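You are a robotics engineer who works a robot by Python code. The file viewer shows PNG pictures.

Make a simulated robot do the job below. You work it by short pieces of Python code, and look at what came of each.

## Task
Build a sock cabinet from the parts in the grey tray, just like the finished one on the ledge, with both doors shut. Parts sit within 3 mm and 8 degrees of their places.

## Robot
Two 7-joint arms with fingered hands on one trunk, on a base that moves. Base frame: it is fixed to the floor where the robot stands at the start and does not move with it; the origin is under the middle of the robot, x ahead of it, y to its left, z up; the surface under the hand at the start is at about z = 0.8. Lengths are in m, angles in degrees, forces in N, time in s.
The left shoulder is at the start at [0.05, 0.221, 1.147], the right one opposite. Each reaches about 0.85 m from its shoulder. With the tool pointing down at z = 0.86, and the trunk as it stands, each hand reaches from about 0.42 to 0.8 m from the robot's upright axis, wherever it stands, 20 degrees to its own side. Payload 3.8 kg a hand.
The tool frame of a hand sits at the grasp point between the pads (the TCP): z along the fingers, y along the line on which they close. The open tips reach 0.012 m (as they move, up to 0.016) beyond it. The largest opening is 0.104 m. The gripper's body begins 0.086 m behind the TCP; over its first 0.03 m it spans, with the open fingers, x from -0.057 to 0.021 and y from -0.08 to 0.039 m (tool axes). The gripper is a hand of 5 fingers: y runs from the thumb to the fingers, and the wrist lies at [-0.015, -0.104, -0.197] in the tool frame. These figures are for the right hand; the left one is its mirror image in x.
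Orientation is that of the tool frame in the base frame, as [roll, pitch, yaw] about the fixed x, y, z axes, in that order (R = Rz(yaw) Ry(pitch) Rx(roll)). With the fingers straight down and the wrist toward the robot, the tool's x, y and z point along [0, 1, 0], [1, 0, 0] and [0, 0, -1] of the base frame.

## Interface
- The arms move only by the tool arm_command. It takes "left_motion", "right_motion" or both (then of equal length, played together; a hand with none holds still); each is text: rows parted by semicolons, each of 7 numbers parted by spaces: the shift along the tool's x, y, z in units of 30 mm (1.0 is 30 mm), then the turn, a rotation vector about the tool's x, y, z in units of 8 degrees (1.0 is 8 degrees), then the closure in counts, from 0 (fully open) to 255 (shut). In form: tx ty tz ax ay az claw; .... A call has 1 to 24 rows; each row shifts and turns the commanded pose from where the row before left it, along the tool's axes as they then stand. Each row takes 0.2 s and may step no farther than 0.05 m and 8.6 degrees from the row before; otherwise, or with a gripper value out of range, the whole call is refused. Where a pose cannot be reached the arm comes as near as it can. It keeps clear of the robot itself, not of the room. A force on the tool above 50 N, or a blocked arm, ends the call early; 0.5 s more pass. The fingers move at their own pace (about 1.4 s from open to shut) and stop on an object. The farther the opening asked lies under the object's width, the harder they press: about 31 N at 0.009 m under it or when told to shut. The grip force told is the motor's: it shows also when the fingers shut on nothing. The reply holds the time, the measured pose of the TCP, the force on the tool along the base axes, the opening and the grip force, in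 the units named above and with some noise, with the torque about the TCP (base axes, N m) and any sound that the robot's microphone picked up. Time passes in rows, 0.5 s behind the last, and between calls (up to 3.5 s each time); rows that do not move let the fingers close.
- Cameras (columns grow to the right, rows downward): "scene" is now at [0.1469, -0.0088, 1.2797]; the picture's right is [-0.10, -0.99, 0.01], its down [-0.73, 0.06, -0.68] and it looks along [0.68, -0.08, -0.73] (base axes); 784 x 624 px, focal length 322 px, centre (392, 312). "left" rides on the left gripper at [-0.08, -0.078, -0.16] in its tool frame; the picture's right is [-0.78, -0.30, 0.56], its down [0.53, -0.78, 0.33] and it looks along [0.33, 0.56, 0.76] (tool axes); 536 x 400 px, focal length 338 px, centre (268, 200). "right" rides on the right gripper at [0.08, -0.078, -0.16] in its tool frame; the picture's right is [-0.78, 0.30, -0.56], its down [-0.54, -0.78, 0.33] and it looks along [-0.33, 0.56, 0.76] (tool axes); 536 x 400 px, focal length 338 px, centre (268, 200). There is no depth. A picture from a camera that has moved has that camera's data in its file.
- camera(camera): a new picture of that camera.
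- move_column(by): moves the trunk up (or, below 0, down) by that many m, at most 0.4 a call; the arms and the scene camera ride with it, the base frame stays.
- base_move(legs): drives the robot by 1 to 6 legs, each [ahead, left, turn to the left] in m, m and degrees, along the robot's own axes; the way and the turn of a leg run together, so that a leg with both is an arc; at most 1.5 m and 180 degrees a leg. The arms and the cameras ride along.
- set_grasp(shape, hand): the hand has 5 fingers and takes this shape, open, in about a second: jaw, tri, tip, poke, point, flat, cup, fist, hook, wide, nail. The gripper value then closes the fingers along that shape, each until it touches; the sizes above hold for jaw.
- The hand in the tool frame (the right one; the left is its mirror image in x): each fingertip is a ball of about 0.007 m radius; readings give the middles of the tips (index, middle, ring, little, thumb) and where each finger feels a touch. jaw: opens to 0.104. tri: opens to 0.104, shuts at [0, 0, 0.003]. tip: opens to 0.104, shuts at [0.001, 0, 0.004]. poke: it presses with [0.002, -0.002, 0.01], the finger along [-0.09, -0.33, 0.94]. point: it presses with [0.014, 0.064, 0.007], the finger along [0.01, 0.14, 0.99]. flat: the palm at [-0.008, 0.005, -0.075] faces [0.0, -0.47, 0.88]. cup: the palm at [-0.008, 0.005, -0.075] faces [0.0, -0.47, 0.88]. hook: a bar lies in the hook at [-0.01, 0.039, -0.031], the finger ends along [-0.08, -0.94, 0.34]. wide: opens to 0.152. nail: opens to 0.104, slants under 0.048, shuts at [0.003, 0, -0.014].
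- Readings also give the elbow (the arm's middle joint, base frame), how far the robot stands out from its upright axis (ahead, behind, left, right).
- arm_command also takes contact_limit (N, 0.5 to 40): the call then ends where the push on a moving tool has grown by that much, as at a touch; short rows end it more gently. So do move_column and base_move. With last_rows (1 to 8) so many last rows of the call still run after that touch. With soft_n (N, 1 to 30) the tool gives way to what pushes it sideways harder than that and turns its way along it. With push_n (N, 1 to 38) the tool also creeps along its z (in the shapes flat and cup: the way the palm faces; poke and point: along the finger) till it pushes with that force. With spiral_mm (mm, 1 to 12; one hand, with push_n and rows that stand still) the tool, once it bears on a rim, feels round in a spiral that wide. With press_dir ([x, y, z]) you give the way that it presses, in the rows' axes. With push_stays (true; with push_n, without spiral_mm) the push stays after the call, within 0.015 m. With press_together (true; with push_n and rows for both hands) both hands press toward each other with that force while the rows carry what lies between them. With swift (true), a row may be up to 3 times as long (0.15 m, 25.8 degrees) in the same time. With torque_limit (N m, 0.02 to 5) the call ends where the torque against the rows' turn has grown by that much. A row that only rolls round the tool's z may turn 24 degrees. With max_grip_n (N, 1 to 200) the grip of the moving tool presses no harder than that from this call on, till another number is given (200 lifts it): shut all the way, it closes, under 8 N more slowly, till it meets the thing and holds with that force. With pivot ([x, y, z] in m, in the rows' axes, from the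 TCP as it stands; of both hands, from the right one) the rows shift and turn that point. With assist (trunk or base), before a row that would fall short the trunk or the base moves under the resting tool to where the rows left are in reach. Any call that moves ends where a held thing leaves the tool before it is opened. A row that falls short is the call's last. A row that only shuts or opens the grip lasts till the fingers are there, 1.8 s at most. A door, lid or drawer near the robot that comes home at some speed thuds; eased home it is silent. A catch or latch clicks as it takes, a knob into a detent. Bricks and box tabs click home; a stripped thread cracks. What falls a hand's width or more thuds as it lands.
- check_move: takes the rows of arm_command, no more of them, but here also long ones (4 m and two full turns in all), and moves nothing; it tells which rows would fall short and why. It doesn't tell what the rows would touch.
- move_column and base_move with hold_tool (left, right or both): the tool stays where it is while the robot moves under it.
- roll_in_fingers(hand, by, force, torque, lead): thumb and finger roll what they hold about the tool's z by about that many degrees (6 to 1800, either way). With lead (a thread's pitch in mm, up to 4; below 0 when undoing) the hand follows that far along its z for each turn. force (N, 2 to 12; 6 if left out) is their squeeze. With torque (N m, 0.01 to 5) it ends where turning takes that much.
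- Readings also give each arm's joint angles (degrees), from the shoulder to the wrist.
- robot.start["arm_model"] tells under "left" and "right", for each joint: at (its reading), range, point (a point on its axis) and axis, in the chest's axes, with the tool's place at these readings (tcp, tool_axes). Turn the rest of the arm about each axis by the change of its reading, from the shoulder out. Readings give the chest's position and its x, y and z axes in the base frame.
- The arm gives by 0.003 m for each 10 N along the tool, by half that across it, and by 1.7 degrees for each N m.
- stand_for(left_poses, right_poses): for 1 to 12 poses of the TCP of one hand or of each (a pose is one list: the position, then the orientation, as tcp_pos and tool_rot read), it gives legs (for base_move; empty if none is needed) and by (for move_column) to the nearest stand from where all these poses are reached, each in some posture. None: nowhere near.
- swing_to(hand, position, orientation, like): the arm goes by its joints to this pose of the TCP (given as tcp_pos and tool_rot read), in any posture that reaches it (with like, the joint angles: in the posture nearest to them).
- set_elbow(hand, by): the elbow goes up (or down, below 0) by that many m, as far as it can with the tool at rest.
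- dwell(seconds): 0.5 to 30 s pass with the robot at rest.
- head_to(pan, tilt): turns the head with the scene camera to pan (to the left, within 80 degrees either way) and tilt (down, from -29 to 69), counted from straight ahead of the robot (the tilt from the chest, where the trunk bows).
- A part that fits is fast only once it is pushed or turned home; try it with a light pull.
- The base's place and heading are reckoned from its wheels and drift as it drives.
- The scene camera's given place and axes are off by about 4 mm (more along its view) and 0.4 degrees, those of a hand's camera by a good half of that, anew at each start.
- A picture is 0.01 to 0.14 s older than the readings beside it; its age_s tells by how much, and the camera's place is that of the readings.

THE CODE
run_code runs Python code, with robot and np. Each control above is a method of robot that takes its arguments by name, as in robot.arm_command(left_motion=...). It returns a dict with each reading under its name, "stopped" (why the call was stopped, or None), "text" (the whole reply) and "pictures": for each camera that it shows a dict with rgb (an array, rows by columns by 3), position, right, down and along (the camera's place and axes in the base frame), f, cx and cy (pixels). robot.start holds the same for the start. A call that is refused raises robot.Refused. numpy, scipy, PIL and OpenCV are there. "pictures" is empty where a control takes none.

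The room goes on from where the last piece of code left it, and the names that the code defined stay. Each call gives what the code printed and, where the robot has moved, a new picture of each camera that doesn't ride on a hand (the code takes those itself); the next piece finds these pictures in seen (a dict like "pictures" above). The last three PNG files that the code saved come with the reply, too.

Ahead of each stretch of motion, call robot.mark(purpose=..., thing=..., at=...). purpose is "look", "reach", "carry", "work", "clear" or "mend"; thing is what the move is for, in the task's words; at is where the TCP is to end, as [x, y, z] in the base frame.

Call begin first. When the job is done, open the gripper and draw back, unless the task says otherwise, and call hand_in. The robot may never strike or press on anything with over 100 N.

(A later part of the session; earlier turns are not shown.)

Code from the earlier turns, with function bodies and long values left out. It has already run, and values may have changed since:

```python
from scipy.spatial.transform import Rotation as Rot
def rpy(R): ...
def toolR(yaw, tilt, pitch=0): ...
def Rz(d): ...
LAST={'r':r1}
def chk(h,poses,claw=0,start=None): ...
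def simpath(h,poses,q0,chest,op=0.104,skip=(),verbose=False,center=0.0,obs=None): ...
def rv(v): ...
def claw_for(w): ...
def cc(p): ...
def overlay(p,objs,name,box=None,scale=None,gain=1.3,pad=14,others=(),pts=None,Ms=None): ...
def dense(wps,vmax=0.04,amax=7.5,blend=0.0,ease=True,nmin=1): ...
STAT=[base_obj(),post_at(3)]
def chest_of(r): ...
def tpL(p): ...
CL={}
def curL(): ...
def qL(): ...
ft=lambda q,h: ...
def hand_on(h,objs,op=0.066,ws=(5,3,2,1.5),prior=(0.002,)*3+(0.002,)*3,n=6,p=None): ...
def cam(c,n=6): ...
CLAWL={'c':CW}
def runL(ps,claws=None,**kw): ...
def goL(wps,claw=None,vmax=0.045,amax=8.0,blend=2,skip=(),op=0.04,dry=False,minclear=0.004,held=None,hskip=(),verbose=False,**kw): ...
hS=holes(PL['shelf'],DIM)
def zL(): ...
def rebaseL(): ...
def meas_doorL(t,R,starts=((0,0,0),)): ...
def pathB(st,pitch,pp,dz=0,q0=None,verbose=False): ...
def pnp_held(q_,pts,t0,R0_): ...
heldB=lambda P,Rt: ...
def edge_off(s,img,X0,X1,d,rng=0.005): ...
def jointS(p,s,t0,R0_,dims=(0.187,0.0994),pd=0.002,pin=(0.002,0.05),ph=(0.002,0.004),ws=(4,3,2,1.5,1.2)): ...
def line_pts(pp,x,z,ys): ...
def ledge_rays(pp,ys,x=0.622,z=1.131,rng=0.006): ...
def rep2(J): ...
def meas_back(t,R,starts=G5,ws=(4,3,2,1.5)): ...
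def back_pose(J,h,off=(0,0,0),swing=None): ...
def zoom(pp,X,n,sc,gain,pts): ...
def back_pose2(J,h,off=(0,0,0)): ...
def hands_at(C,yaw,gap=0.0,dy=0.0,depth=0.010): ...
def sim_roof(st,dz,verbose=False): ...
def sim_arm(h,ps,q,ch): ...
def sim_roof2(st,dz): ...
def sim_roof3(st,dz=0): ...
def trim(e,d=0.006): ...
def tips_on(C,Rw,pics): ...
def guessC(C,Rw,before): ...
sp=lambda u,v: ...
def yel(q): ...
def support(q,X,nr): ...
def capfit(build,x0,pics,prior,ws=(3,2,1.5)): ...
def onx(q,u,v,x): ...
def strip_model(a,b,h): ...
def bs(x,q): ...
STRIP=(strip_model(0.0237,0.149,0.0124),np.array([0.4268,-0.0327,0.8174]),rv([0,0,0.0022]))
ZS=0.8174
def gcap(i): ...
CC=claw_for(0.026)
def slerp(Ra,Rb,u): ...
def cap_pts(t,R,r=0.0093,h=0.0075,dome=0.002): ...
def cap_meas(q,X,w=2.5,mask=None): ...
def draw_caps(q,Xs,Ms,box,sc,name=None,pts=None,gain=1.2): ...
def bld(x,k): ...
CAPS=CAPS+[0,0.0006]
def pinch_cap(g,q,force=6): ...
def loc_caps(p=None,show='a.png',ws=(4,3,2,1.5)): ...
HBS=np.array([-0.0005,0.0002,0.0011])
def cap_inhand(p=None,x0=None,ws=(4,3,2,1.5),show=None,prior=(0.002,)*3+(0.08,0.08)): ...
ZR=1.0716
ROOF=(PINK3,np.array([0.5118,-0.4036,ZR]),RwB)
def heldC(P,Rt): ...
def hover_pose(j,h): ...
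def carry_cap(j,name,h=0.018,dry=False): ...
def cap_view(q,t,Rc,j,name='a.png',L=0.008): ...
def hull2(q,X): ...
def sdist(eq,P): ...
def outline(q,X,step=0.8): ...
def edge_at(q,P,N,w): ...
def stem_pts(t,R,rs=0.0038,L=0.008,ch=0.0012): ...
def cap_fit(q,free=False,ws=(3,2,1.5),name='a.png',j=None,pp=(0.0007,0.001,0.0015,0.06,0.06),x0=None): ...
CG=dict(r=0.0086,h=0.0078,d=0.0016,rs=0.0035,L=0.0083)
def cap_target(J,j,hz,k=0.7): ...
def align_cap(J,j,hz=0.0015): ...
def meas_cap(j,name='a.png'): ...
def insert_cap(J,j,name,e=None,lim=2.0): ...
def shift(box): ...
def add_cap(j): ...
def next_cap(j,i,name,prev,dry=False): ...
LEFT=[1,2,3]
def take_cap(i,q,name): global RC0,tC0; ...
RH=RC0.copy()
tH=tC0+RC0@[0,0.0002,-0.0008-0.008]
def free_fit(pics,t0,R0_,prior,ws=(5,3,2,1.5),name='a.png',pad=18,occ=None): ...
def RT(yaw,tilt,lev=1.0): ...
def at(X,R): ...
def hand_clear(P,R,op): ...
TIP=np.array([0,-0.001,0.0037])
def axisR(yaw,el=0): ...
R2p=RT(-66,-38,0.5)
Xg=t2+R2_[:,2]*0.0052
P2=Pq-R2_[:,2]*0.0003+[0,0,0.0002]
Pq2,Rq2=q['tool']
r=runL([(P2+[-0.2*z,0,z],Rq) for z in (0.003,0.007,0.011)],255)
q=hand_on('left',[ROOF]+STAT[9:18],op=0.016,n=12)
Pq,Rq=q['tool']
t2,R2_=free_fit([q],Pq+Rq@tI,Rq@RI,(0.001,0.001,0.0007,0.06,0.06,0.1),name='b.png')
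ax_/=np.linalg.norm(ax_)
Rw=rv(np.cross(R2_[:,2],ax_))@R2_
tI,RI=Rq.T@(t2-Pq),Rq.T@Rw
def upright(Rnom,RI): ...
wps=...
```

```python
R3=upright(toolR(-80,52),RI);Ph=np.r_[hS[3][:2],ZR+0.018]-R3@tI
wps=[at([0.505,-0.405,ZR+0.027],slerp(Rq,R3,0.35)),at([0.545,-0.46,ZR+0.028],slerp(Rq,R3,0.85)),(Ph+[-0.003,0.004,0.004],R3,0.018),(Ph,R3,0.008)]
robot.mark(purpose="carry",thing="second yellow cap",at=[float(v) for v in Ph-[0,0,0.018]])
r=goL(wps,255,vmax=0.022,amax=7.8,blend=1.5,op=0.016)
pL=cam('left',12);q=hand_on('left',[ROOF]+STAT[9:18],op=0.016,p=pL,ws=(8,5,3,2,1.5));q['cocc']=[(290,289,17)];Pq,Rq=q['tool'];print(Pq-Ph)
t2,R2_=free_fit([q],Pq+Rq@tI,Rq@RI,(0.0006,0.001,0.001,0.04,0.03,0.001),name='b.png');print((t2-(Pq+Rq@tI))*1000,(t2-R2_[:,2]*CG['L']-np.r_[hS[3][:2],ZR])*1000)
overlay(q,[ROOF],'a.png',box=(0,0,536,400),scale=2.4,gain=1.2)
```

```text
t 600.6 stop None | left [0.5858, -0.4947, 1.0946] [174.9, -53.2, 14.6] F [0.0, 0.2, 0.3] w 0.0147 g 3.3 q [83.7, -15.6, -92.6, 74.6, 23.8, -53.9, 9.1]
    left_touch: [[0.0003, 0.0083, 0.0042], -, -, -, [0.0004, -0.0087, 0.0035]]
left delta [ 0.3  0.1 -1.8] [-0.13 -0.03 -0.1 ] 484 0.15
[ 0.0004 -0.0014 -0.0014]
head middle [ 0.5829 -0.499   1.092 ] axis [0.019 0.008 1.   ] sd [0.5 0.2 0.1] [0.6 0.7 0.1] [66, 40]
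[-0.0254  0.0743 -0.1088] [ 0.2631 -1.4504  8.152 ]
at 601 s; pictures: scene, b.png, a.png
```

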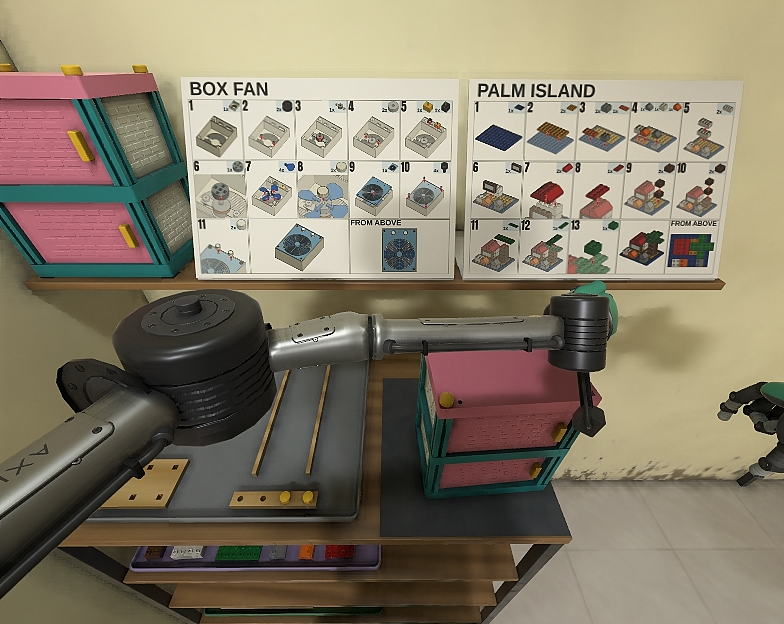

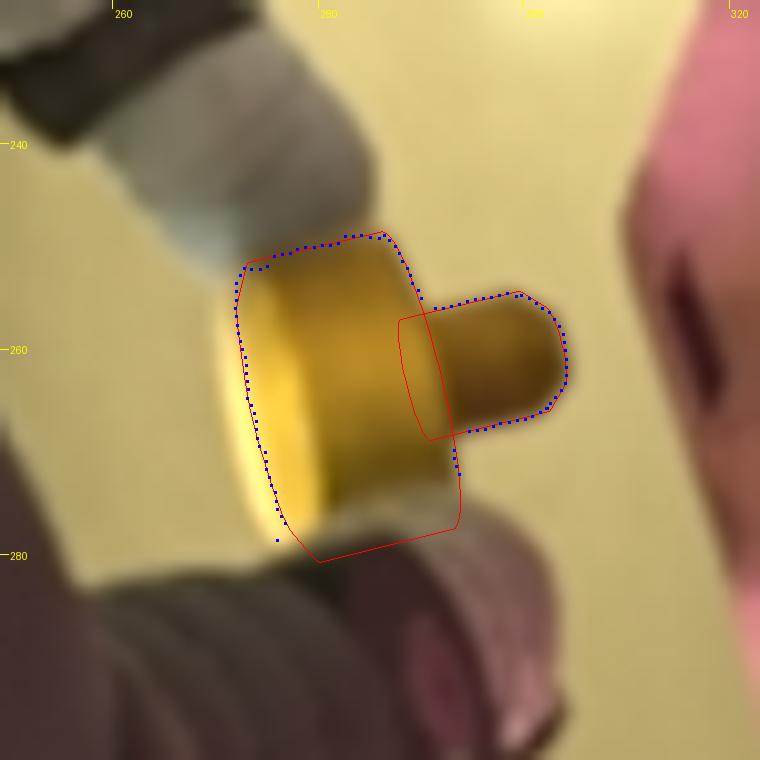

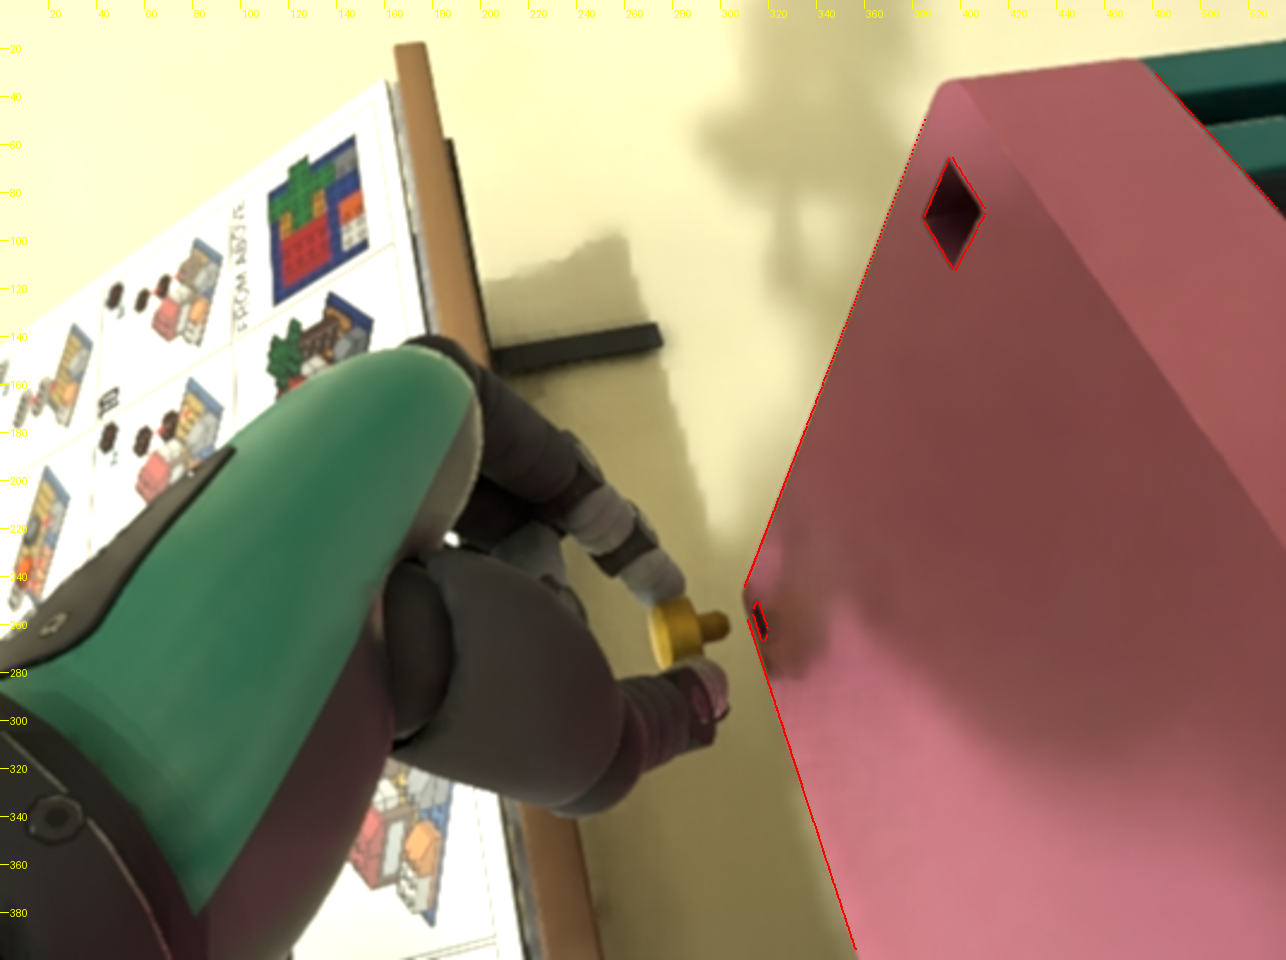

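```python
tI,RI=Rq.T@(t2-Pq),Rq.T@R2_
def meas_cap2(j,name='b.png',pr=(0.0005,0.0008,0.0008,0.03,0.02,0.001)):
    q=hand_on('left',[ROOF]+STAT[9:18],op=0.016,n=12,ws=(8,5,3,2,1.5));q['cocc']=[(290,289,17)];Pq,Rq=q['tool']
    t2,R2_=free_fit([q],Pq+Rq@tI,Rq@RI,pr,name=name,ws=(3,2,1.5));e=t2-R2_[:,2]*CG['L']-np.r_[hS[j][:2],ZR];e0=Pq+Rq@(tI-RI[:,2]*CG['L'])-np.r_[hS[j][:2],ZR]
    print('stem end - hole',(e*1000).round(1),'by the earlier in-hand pose',(e0*1000).round(1));return dict(q=q,t=Rq.T@(t2-Pq),R=Rq.T@R2_,e=e,e0=e0)
J=dict(q=q,t=tI,R=RI)
r=align_cap(J,3);J=meas_cap2(3)
```

```text
t 601.7 stop None | left [0.5849, -0.4928, 1.0897] [175.0, -54.3, 14.5] F [0.2, 0.6, -0.3] w 0.0147 g 2.5 q [82.0, -15.4, -92.3, 75.0, 21.4, -54.5, 8.4]
    left_touch: [[0.0006, 0.0086, 0.0036], -, -, -, [-0.0018, -0.0086, 0.0028]]
left delta [-1.3  0.1 -1.6] [-0.11 -0.04 -0.1 ] 569 0.17
head middle [ 0.5828 -0.4982  1.0865] axis [ 0.003 -0.013  1.   ] sd [0.5 0.2 0.1] [0.6 0.7 0.1] [65, 39]
stem end - hole [ 0.3 -0.3  2.6] by the earlier in-hand pose [ 0.2 -0.3  2.5]
at 602 s; pictures: scene, b.png
```

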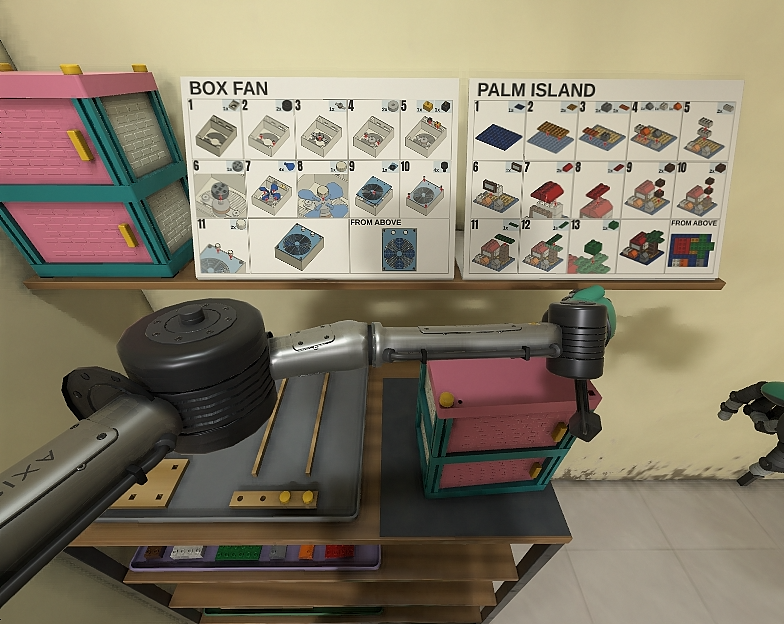

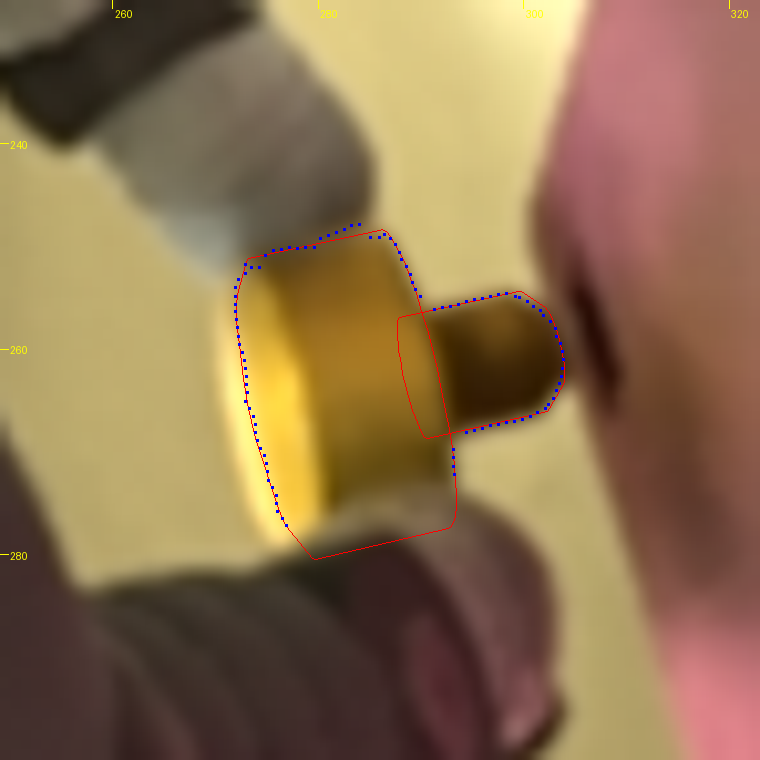

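```python
r=insert_cap(J,3,"second yellow cap",lim=1.5);J=meas_cap2(3)
```

```text
t 603.2 stop stopped in row 5 (left hand): the force on the tool changed by as much as was asked; the commanded pose now lies on the row's line, as far along as the tool got | left [0.585, -0.4925, 1.0838] [175.2, -54.3, 14.4] F [1.0, 0.6, 0.2] w 0.0156 g 2.7 q [81.3, -15.4, -92.8, 74.8, 20.5, -54.1, 8.8]
    left_touch: [[0.0002, 0.009, 0.004], -, -, -, [-0.0022, -0.0115, 0.0062]]
above home mm 4.3
left delta [-1.9 -0.6 -1.2] [-0.15 -0.   -0.2 ] 614 0.31
head middle [ 0.5827 -0.4974  1.08  ] axis [0.011 0.005 1.   ] sd [0.5 0.2 0.1] [0.7 0.7 0.1] [66, 9]
stem end - hole [ 0.2  0.2 -3.9] by the earlier in-hand pose [ 0.3  0.5 -3.9]
at 603 s; pictures: scene, b.png
```

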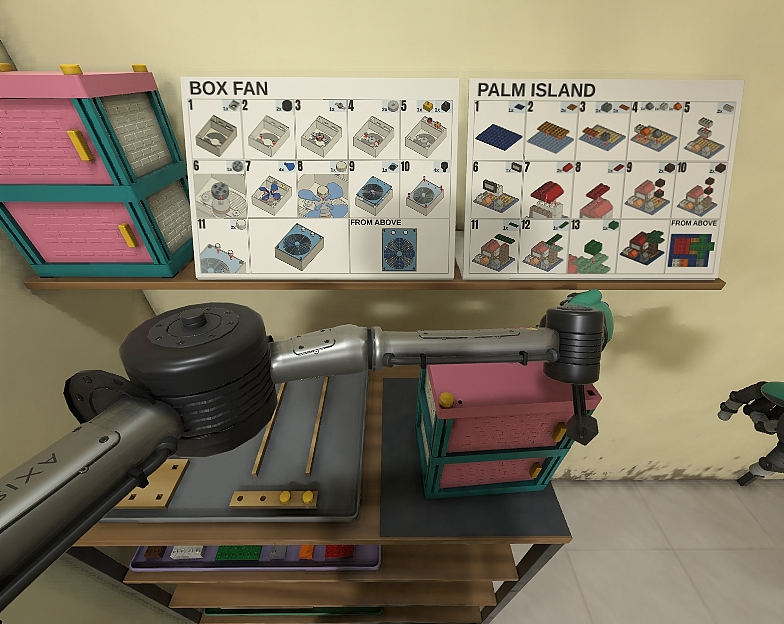

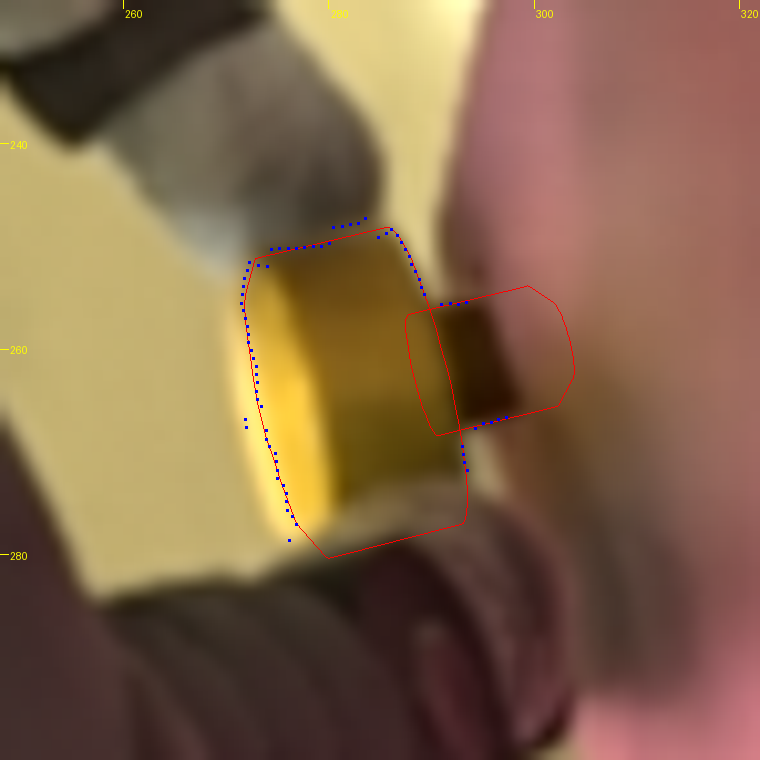

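```python
r=runL([curL()]*3,claw_for(0.023))
def seat_check(j,name='b.png',op=0.024):
    q=hand_on('left',[ROOF]+STAT[9:18],op=op,n=12,ws=(8,5,3,2,1.5));q['cocc']=[(292,296,17)]
    t2,R2_=free_fit([q],np.r_[hS[j][:2],ZR+0.0015],np.eye(3),(0.0004,0.0004,0.003,0.02,0.02,0.001),name=name,ws=(5,3,2,1.5));print('underside above roof mm',round((t2[2]-ZR)*1000,1));return q,t2
q,t2=seat_check(3)
```

```text
t 604.9 stop None | left [0.5847, -0.4922, 1.083] [175.0, -54.3, 14.5] F [0.1, 0.1, 1.4] w 0.0212 g 0.1 q [81.2, -15.2, -92.8, 75.0, 20.4, -54.1, 8.9]
    left_mean force: [0.18, -0.16, 0.88] | left_touch: [-, -, -, -, [-0.0036, -0.0217, 0.0119]]
left delta [-0.8 -0.  -0.6] [-0.21  0.04 -0.18] 632 0.32
head middle [ 0.5825 -0.4975  1.0766] axis [ 0.01  -0.013  1.   ] sd [0.4 0.1 0.1] [0.7 0.7 0.1] [91, 0]
underside above roof mm 1.0
at 605 s; pictures: scene, b.png
```

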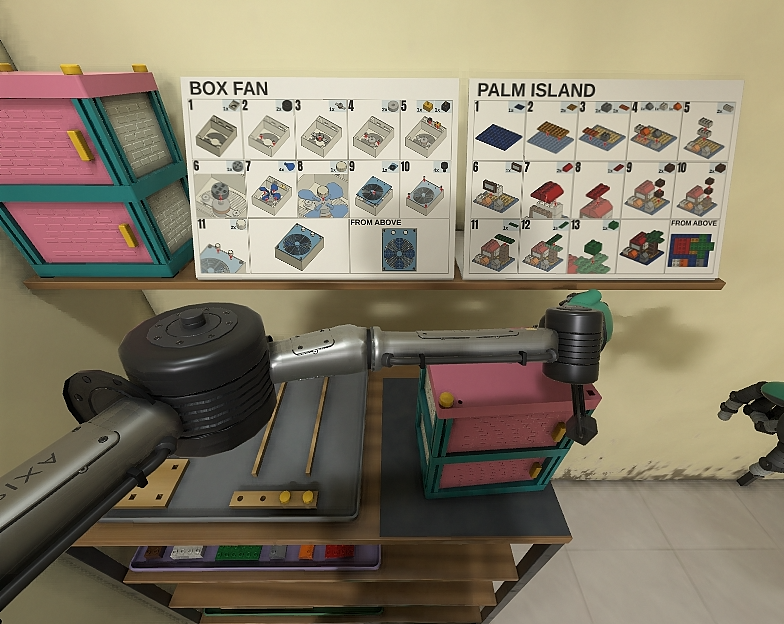

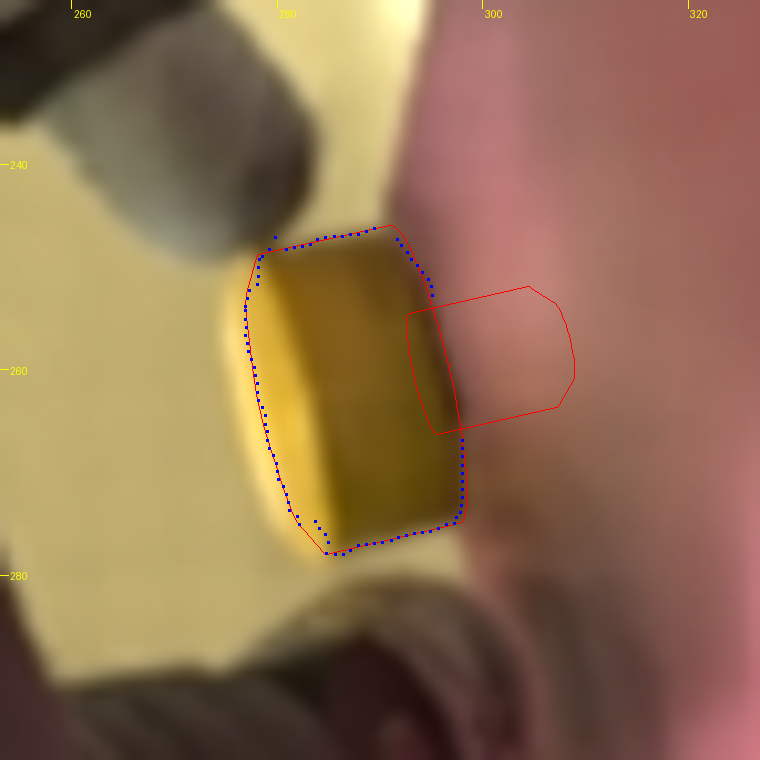

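```python
def press_cap(j,name,q,lim=4.5):
    Pq,Rq=q['tool'];CL['p'],CL['R']=Pq.copy(),Rq.copy();X=Pq+Rq@TIP;Pt=np.r_[hS[j][:2],ZR+0.0205]-Rq@TIP
    robot.mark(purpose="work",thing="press the %s home"%name,at=[float(v) for v in Pt-[0,0,0.004]])
    c=claw_for(0.005)
    r=runL([(Pq+[0,0,0.005],Rq),(Pt-[0,0,0.001],Rq),(Pt,Rq),(Pt,Rq)],[CLAWL['c'],CLAWL['c'],c,c])
    r=runL([(Pt-[0,0,z],Rq) for z in (0.002,0.004,0.006,0.008,0.010)],c,contact_limit=lim);return r
r=press_cap(3,"second yellow cap",q)
q,t2=seat_check(3,op=0.008)
```

```text
t 606.2 stop None | left [0.5856, -0.4934, 1.0956] [175.0, -54.3, 14.5] F [0.5, -0.2, 0.3] w 0.0093 g 1.2 q [82.2, -15.6, -91.7, 74.9, 21.8, -54.7, 7.8]
t 607.9 stop stopped in row 5 (left hand): the force on the tool changed by as much as was asked; the commanded pose now lies on the row's line, as far along as the tool got | left [0.5848, -0.4937, 1.0885] [175.0, -54.3, 14.5] F [0.1, 0.7, 3.6] w 0.0047 g 0.0 q [81.5, -15.7, -92.0, 74.5, 20.9, -54.4, 8.1]
    left_touch: [[-0.0046, 0.0061, 0.0063], -, -, -, [-0.0037, -0.0076, 0.0064]] | heard: snap
left delta [-0.4 -1.6 -1.4] [-0.16  0.04 -0.19] 545 0.25
head middle [ 0.5824 -0.498   1.0756] axis [0.012 0.002 1.   ] sd [0.4 0.1 0.1] [0.7 0.7 0.1] [62, 0]
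underside above roof mm -0.0
at 608 s; pictures: scene, b.png
```

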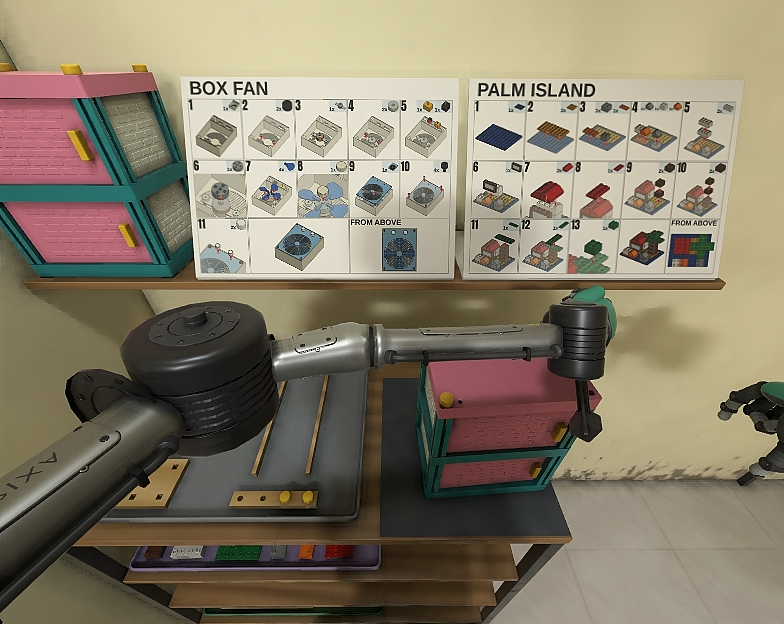

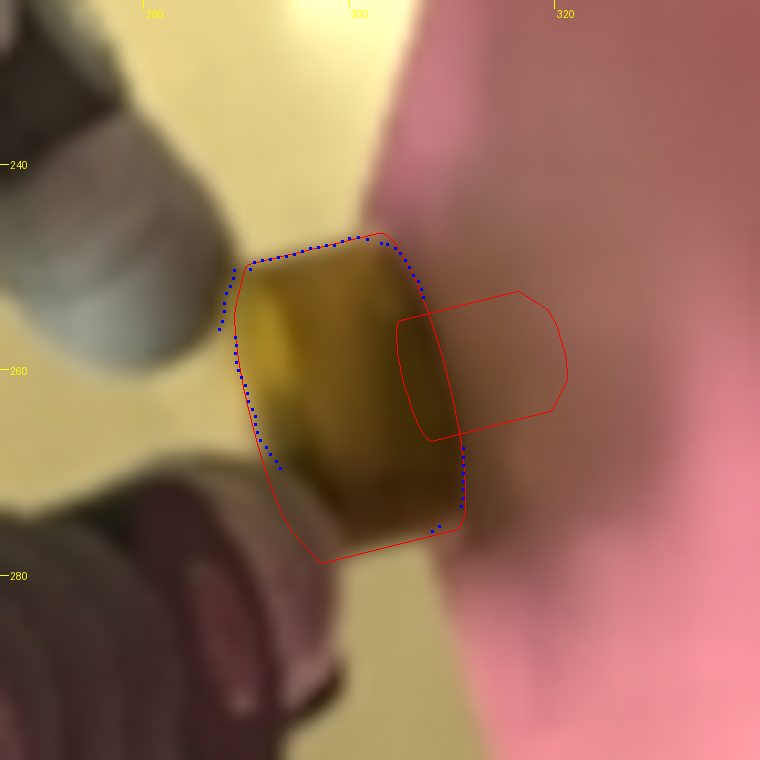

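```python
add_cap(3)
RP=RT(-12,30,0.0);TIP=np.array([0,-0.0007,0.0037])
def gcap(i): return np.r_[CAPS[i],ZS+0.0062]-RP@TIP
def next_cap2(i,name,prev,dry=False,opened=False):
    rebaseL();P,R=curL();g=gcap(i);top=1.122;Rm_=toolR(-66,34)
    wps=[(P+[0,0,0.001],R),(P+[0,0,0.016],R,0.009),(np.r_[P[:2]+0.2*(np.array([0.48,-0.25])-P[:2]),top],slerp(R,Rm_,0.2),0.025),(np.array([0.48,-0.215,top]),Rm_,0.045),(np.array([0.462,g[1]*0.6-0.03,0.96]),slerp(Rm_,RP,0.6),0.045),(g+[0,0,0.05],RP,0.04),(g+[0,0,0.019],RP,0.02)]
    ps=dense(wps,0.04,8,1.6);cl=[CLAWL['c']]*2+[CC]*(len(ps)-2)
    sim=simpath('left',ps[1:],qL(),chest_of(LAST['r']),op=0.026,skip=('caps','table'));ck=chk('left',ps[:24],CC)
    print(len(ps),sim,ck,simpath('left',[(g,RP)],sim[-1],chest_of(LAST['r']),op=0.026,skip=('caps','table')))
    if dry: return ps
    assert ck.startswith('every row') and len(ps)<=24
    robot.mark(purpose="reach",thing=name,at=[float(v) for v in g])
    return runL(ps,cl)
ps=next_cap2(2,"third yellow cap","second yellow cap",dry=True)
```

```text
21 ({'ledge': 0.027, 'poster': 0.045, 'runners': 0.017, 'post3_1': 0.036, 'peg3_1': 0.029, 'sideR1': 0.036, 'back1': 0.041, 'roof': 0.013, 'cap3': 0.008}, 'err', np.float64(0.0), 'margin', 7, array([ 48.,  45., -95., 121.,  -2., -87.,  61.])) every row is in reach ({'runners': 0.006}, 'err', np.float64(0.0), 'margin', 26, array([ 47.,  44., -96., 118.,  -3., -85.,  62.]))
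at 608 s; pictures: scene
```

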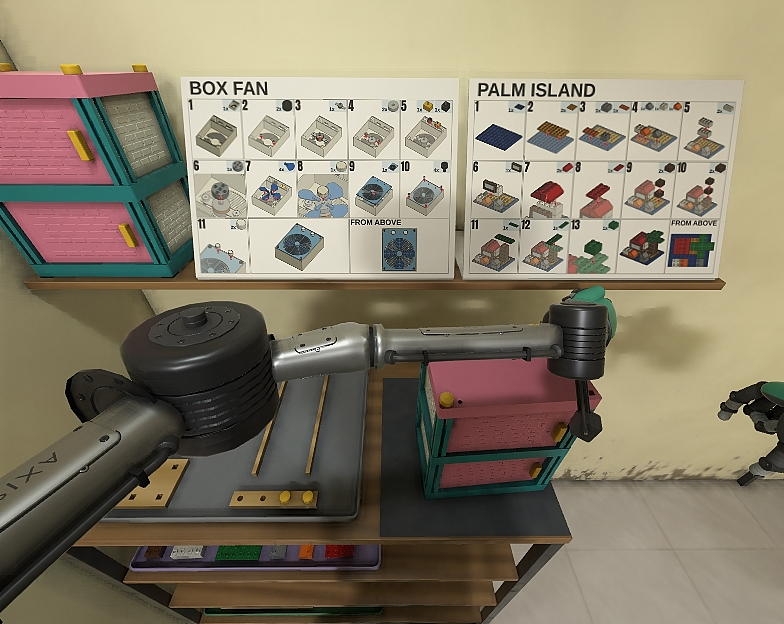

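```python
r=next_cap2(2,"third yellow cap","second yellow cap");g=gcap(2);print(LEFT,r['left_fingertips'])
q=loc_caps(ws=(7,4,3,2,1.5),show='b.png');print(q['tool'][0]-g,np.degrees(Rot.from_matrix(RP.T@q['tool'][1]).as_rotvec()),r['left_grip_width'])
overlay(q,[STRIP],'a.png',box=(100,80,480,400),scale=3,gain=1.1)
```

```text
21 ({'ledge': 0.027, 'poster': 0.045, 'runners': 0.017, 'post3_1': 0.036, 'peg3_1': 0.029, 'sideR1': 0.036, 'back1': 0.041, 'roof': 0.013, 'cap3': 0.008}, 'err', np.float64(0.0), 'margin', 7, array([ 48.,  45., -95., 121.,  -2., -87.,  61.])) every row is in reach ({'runners': 0.006}, 'err', np.float64(0.0), 'margin', 26, array([ 47.,  44., -96., 118.,  -3., -85.,  62.]))
t 612.7 stop None | left [0.4276, -0.0497, 0.8469] [-179.7, -30.1, 78.2] F [-0.4, 0.3, -0.5] w 0.0245 g 0.0 q [47.5, 44.8, -94.7, 121.0, -2.1, -87.7, 60.9]
[2, 3] [[0.0, 0.0196, 0.0037], [0.0089, -0.0037, -0.0472], [0.0246, -0.0069, -0.0552], [0.0358, -0.0086, -0.0623], [0.0002, -0.0206, 0.0031]]
caps delta [-0.6  0.8  1.5] [0.4 0.4 0.4] [36, 36]
[-0.001   0.0007  0.021 ] [0.0753 0.1556 0.13  ] 0.0245
at 613 s; pictures: scene, b.png, a.png
```

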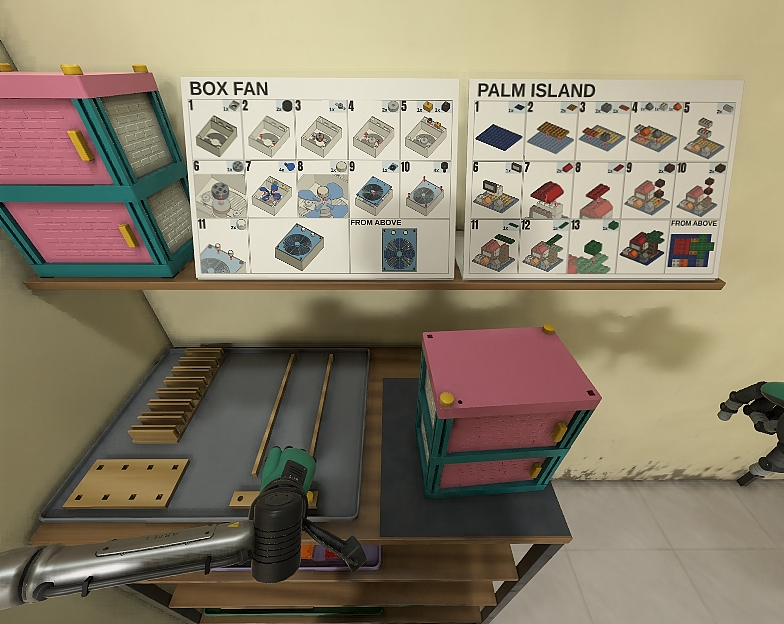

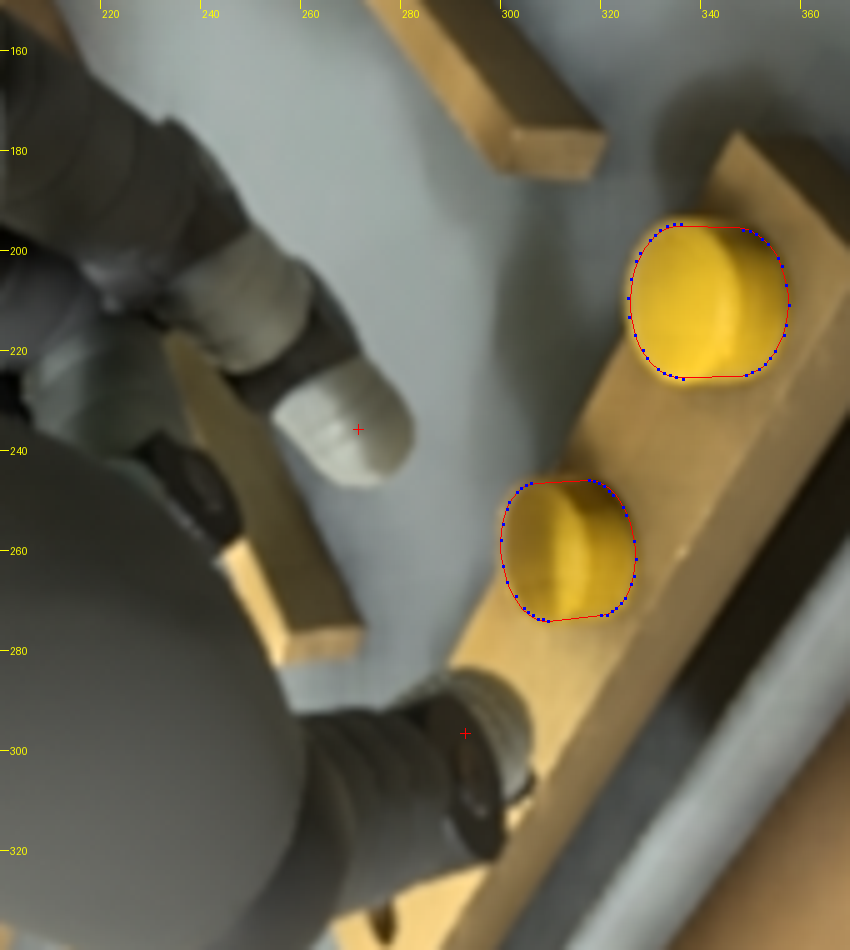

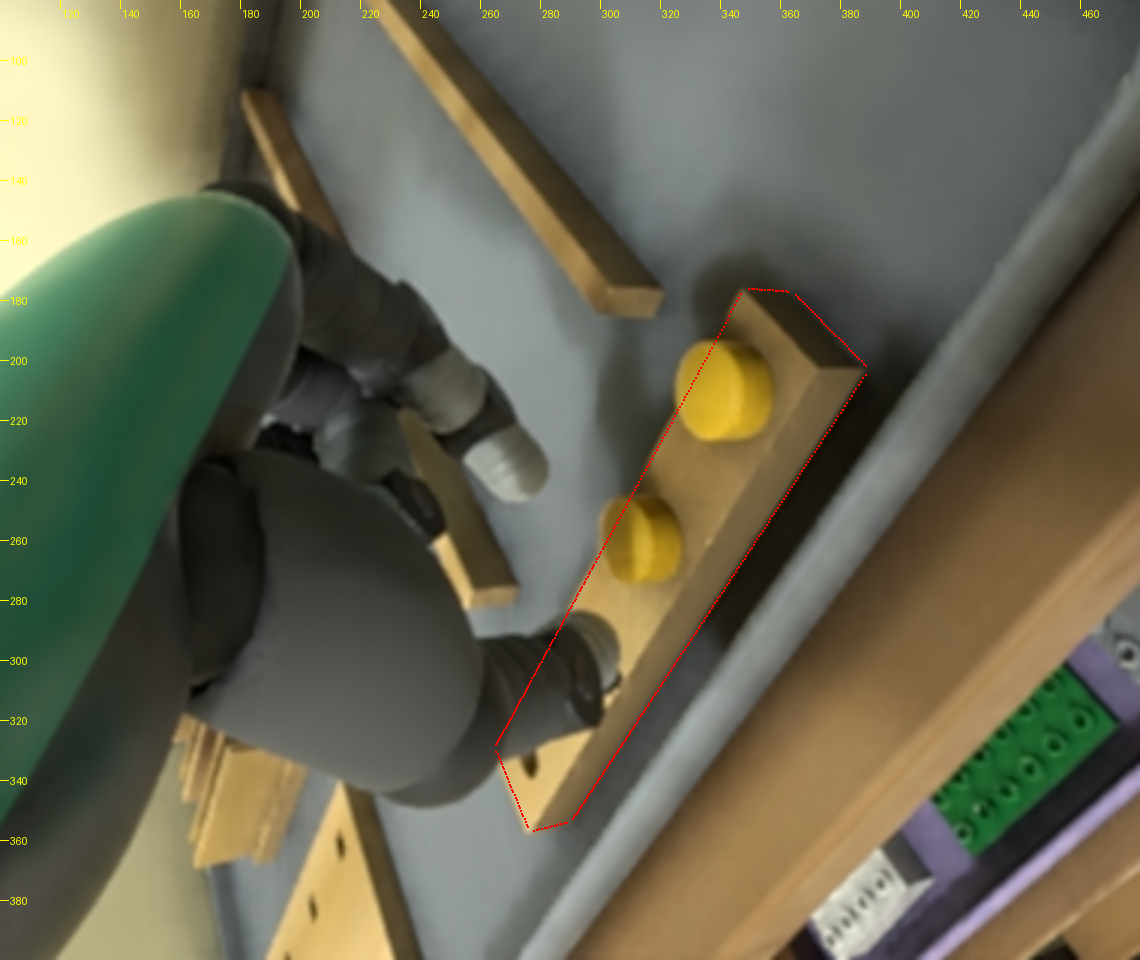

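```python
def pinch2(i,q):
    g=gcap(i);CL['p'],CL['R']=q['tool'][0].copy(),q['tool'][1].copy();h0=CL['p'][2]-g[2]
    r=runL(dense([curL(),(g+[0,0,h0-0.008],RP,0.008),(g,RP,0.0045)],blend=0,ease=False),contact_limit=2.5)
    q=loc_caps(show=None);d=q['tool'][0]-g;print('at grasp',(d*1000).round(1));assert np.abs(d[:2]).max()<0.002 and d[2]<0.003
    CL['p'],CL['R']=q['tool'][0].copy(),q['tool'][1].copy()
    r=runL([(g,RP)]*4,255,max_grip_n=5);print(r['left_fingertips'])
    q=loc_caps(show='b.png');P,R=q['tool'];print('pinched',((P-g)*1000).round(1),((ft(q,'left')[[0,4]]-np.r_[CAPS[i],ZS])*1000).round(1));return q
q=pinch2(2,q)
```

```text
t 614.0 stop None | left [0.4301, -0.0501, 0.8243] [-180.0, -29.9, 78.4] F [1.2, 0.2, 0.6] w 0.0245 g 0.2 q [45.9, 43.6, -95.2, 117.4, -3.8, -85.2, 62.3]
caps delta [-0.9  0.7  0.5] [0.4 0.4 0.4] [28, 36]
at grasp [ 0.5 -0.5  0.1]
t 615.3 stop None | left [0.4289, -0.0509, 0.8253] [-179.9, -30.4, 78.4] F [0.7, -0.4, 1.9] w 0.0118 g 3.2 q [45.8, 43.3, -95.4, 117.4, -4.1, -85.8, 62.1]
    left_mean force: [0.59, -0.1, 1.38] | left_touch: [[-0.0015, 0.0095, 0.0062], -, -, -, [0.0003, -0.0087, 0.0035]]
[[0.0, 0.0137, 0.0039], [0.0088, -0.0024, -0.0524], [0.0257, -0.0068, -0.0598], [0.0362, -0.0084, -0.0658], [0.0, -0.0147, 0.0034]]
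caps delta [-0.1  0.   1.5] [0.4 0.4 0.4] [27, 36]
pinched [ 0.   0.1 -0.5] [[ 14.2  -2.8   5.5]
 [-13.7   2.9   6. ]]
at 615 s; pictures: scene, b.png
```

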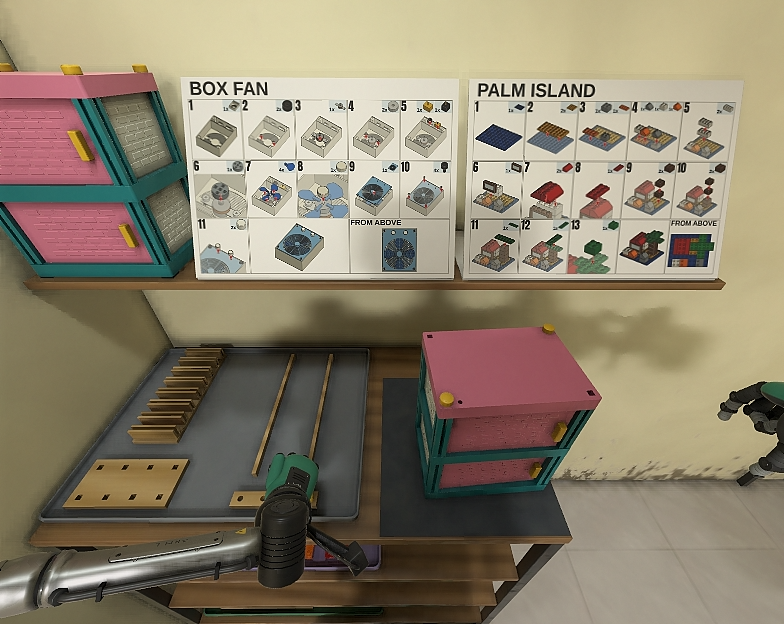

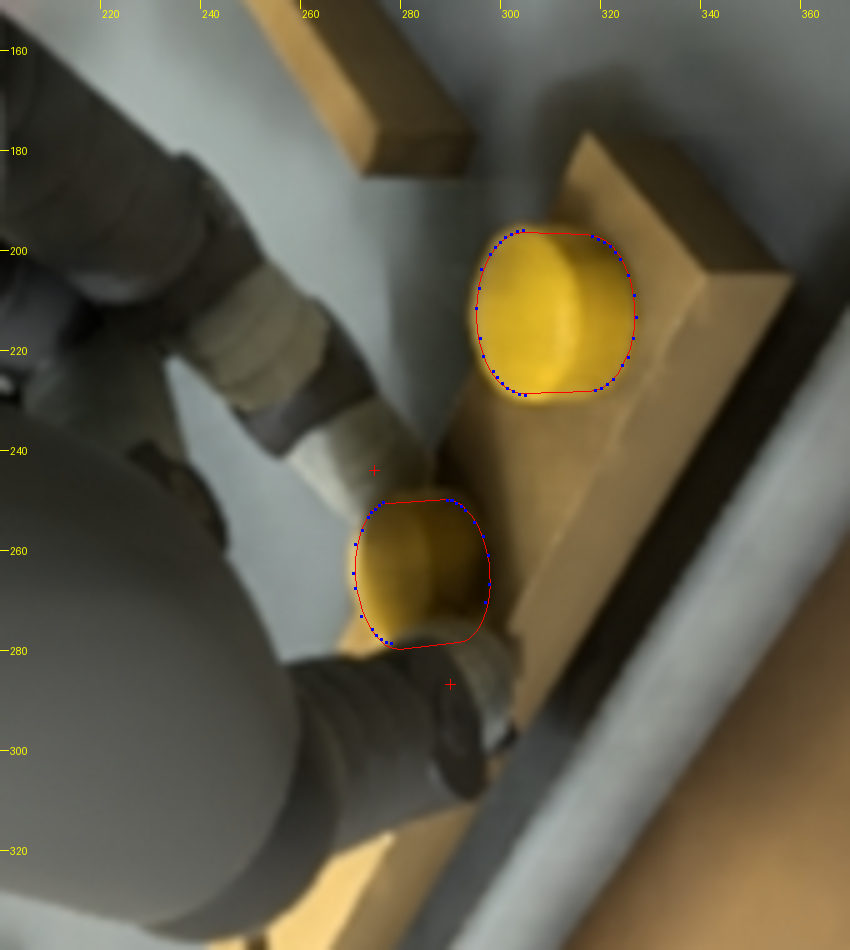

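```python
def lift_cap(i,q,name):
    global tI,RI,tH,RH
    P,R=q['tool'];tI,RI=R.T@(np.r_[CAPS[i],ZS+0.0004]-P),R.T.copy();LEFT.remove(i)
    P0,R0_=curL();robot.mark(purpose="carry",thing=name,at=[float(v) for v in P0+[0,0,0.007]])
    r=runL([(P0+[0,0,z],R0_) for z in (0.002,0.0045,0.0075)],255);print(r['left_fingertips'])
    p=cam('left',12);q=cc(p);q['tool']=tpL(p);q['cocc']=[(290,289,17)];Pq,Rq=q['tool']
    t2,R2_=free_fit([q],Pq+Rq@tI,Rq@RI,(0.0006,0.0006,0.0015,0.02,0.02,0.001),name='b.png',ws=(3,2,1.5));print('in-hand change',((t2-(Pq+Rq@tI))*1000).round(1))
    tH,RH=tI,RI
lift_cap(2,q,"third yellow cap")
RQ=Rz(-60)@RP
def carry_cap2(j,name,h=0.02,dry=False):
    rebaseL();CL['p']=CL['p']+HBS*[1,1,0.5];P,R=curL();Ph=hover_pose(j,h)
    robot.mark(purpose="carry",thing=name,at=[float(v) for v in hover_pose(j,0)])
    top=max(Ph[2]+0.016,1.116)
    wps=[(np.r_[P[:2],ZS+0.036],R,0.008),(np.array([0.462,P[1]*0.6-0.04,0.95]),slerp(R,RQ,0.4),0.03),(np.array([0.485,-0.21,top]),RQ,0.035)]
    wps+=[(np.r_[Ph[:2]+0.2*(np.array([0.485,-0.21])-Ph[:2]),top],RQ,0.03),(Ph+[0.0,0.005,0.012],RQ,0.025),(Ph,RQ,0.012)]
    return goL(wps,255,vmax=0.035,blend=2,op=0.016,skip=('caps','table'),held=heldC,hskip=('runners',),dry=dry,minclear=0.002)
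for j in (1,2): ps=carry_cap2(j,"third yellow cap",dry=True)
```

```text
t 616.3 stop None | left [0.4287, -0.0503, 0.8318] [-179.9, -30.4, 78.4] F [0.0, 0.1, -0.1] w 0.0115 g 3.3 q [47.3, 43.8, -96.0, 118.8, -3.0, -86.6, 62.2]
    left_touch: [[-0.0013, 0.0086, 0.0042], -, -, -, [0.0002, -0.0087, 0.0034]]
[[-0.0007, 0.0127, 0.0044], [0.0097, -0.0028, -0.0528], [0.0247, -0.0063, -0.0617], [0.036, -0.0065, -0.0664], [0.0, -0.0147, 0.0034]]
head middle [ 0.4279 -0.0531  0.8276] axis [0.    0.009 1.   ] sd [0.4 0.4 0.3] [0.9 0.8 0.1] [58, 23]
in-hand change [ 0.5 -0.4 -0.6]
rows 26 {'runners': 0.015, 'peg1_1': 0.027, 'roof': 0.014, 'cap0': 0.029} ('err', np.float64(0.0), 'margin', 4, array([ 86., -19., -86.,  85.,  44., -72.,  20.])) held {'peg1_1': 0.019, 'roof': 0.007} every row is in reach
rows 20 {'ledge': 0.025, 'runners': 0.015, 'peg2_1': 0.027, 'roof': 0.013} ('err', np.float64(0.0), 'margin', 9, array([ 84.,  19., -82., 102.,  53., -61.,   1.])) held {'peg2_1': 0.019, 'roof': 0.007} every row is in reach
at 616 s; pictures: scene, b.png
```

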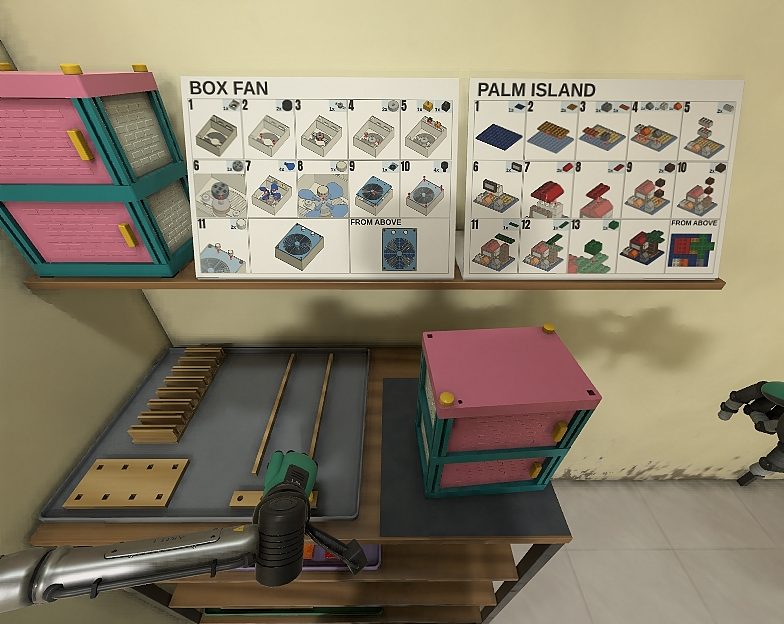

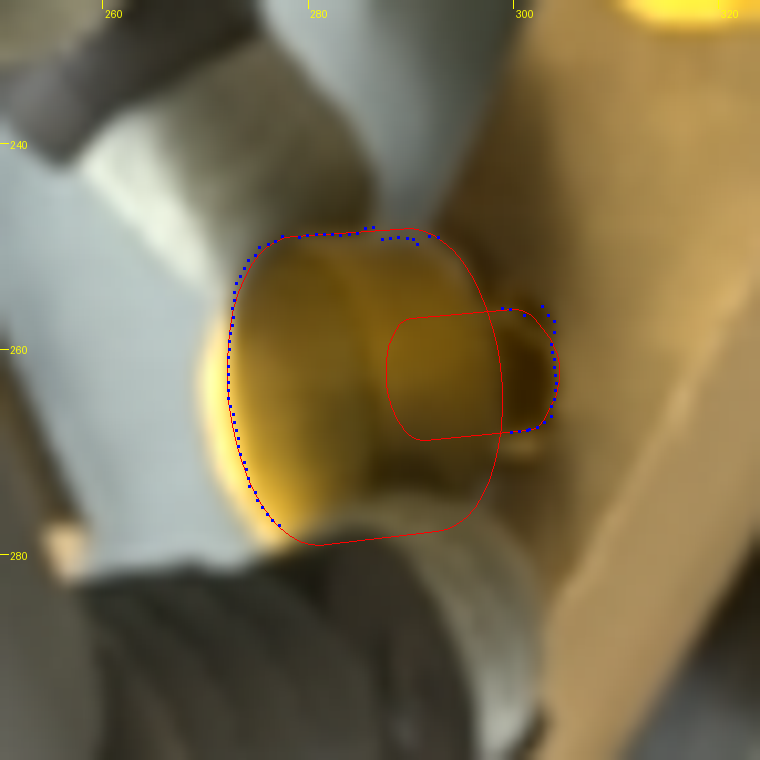

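```python
tI=tI+RI@[0.0002,-0.0002,-0.0006];tH=tI
r=carry_cap2(1,"third yellow cap")
J=meas_cap2(1,pr=(0.0007,0.001,0.001,0.05,0.04,0.001))
overlay(J['q'],[ROOF],'a.png',box=(0,0,536,400),scale=2,gain=1.2)
```

```text
t 619.4 stop None | left [0.4875, -0.1965, 1.1024] [-179.9, -29.9, 21.8] F [0.3, -0.4, 0.0] w 0.0119 g 2.6 q [81.1, 41.7, -79.5, 130.0, 51.3, -66.3, 7.7]
    left_touch: [[-0.0005, 0.0079, 0.0033], -, -, -, [-0.0005, -0.0088, 0.0026]]
t 622.5 stop None | left [0.4624, -0.5042, 1.0997] [-180.0, -29.8, 19.0] F [-0.2, -0.5, -0.6] w 0.0095 g 3.2 q [92.1, -18.8, -89.7, 84.0, 48.5, -68.4, 23.5]
    left_touch: [[-0.0015, 0.0092, 0.0055], -, -, -, [-0.0004, -0.0093, 0.0031]]
left delta [ 0.   0.1 -2.2] [-0.02 -0.07  0.01] 770 0.19
head middle [ 0.4583 -0.5075  1.0931] axis [ 0.03  -0.044  0.999] sd [0.5 0.1 0.4] [0.8 0.9 0.1] [71, 24]
stem end - hole [ 2.9 -0.3  9.3] by the earlier in-hand pose [ 2.8 -1.   9.3]
at 622 s; pictures: scene, b.png, a.png
```

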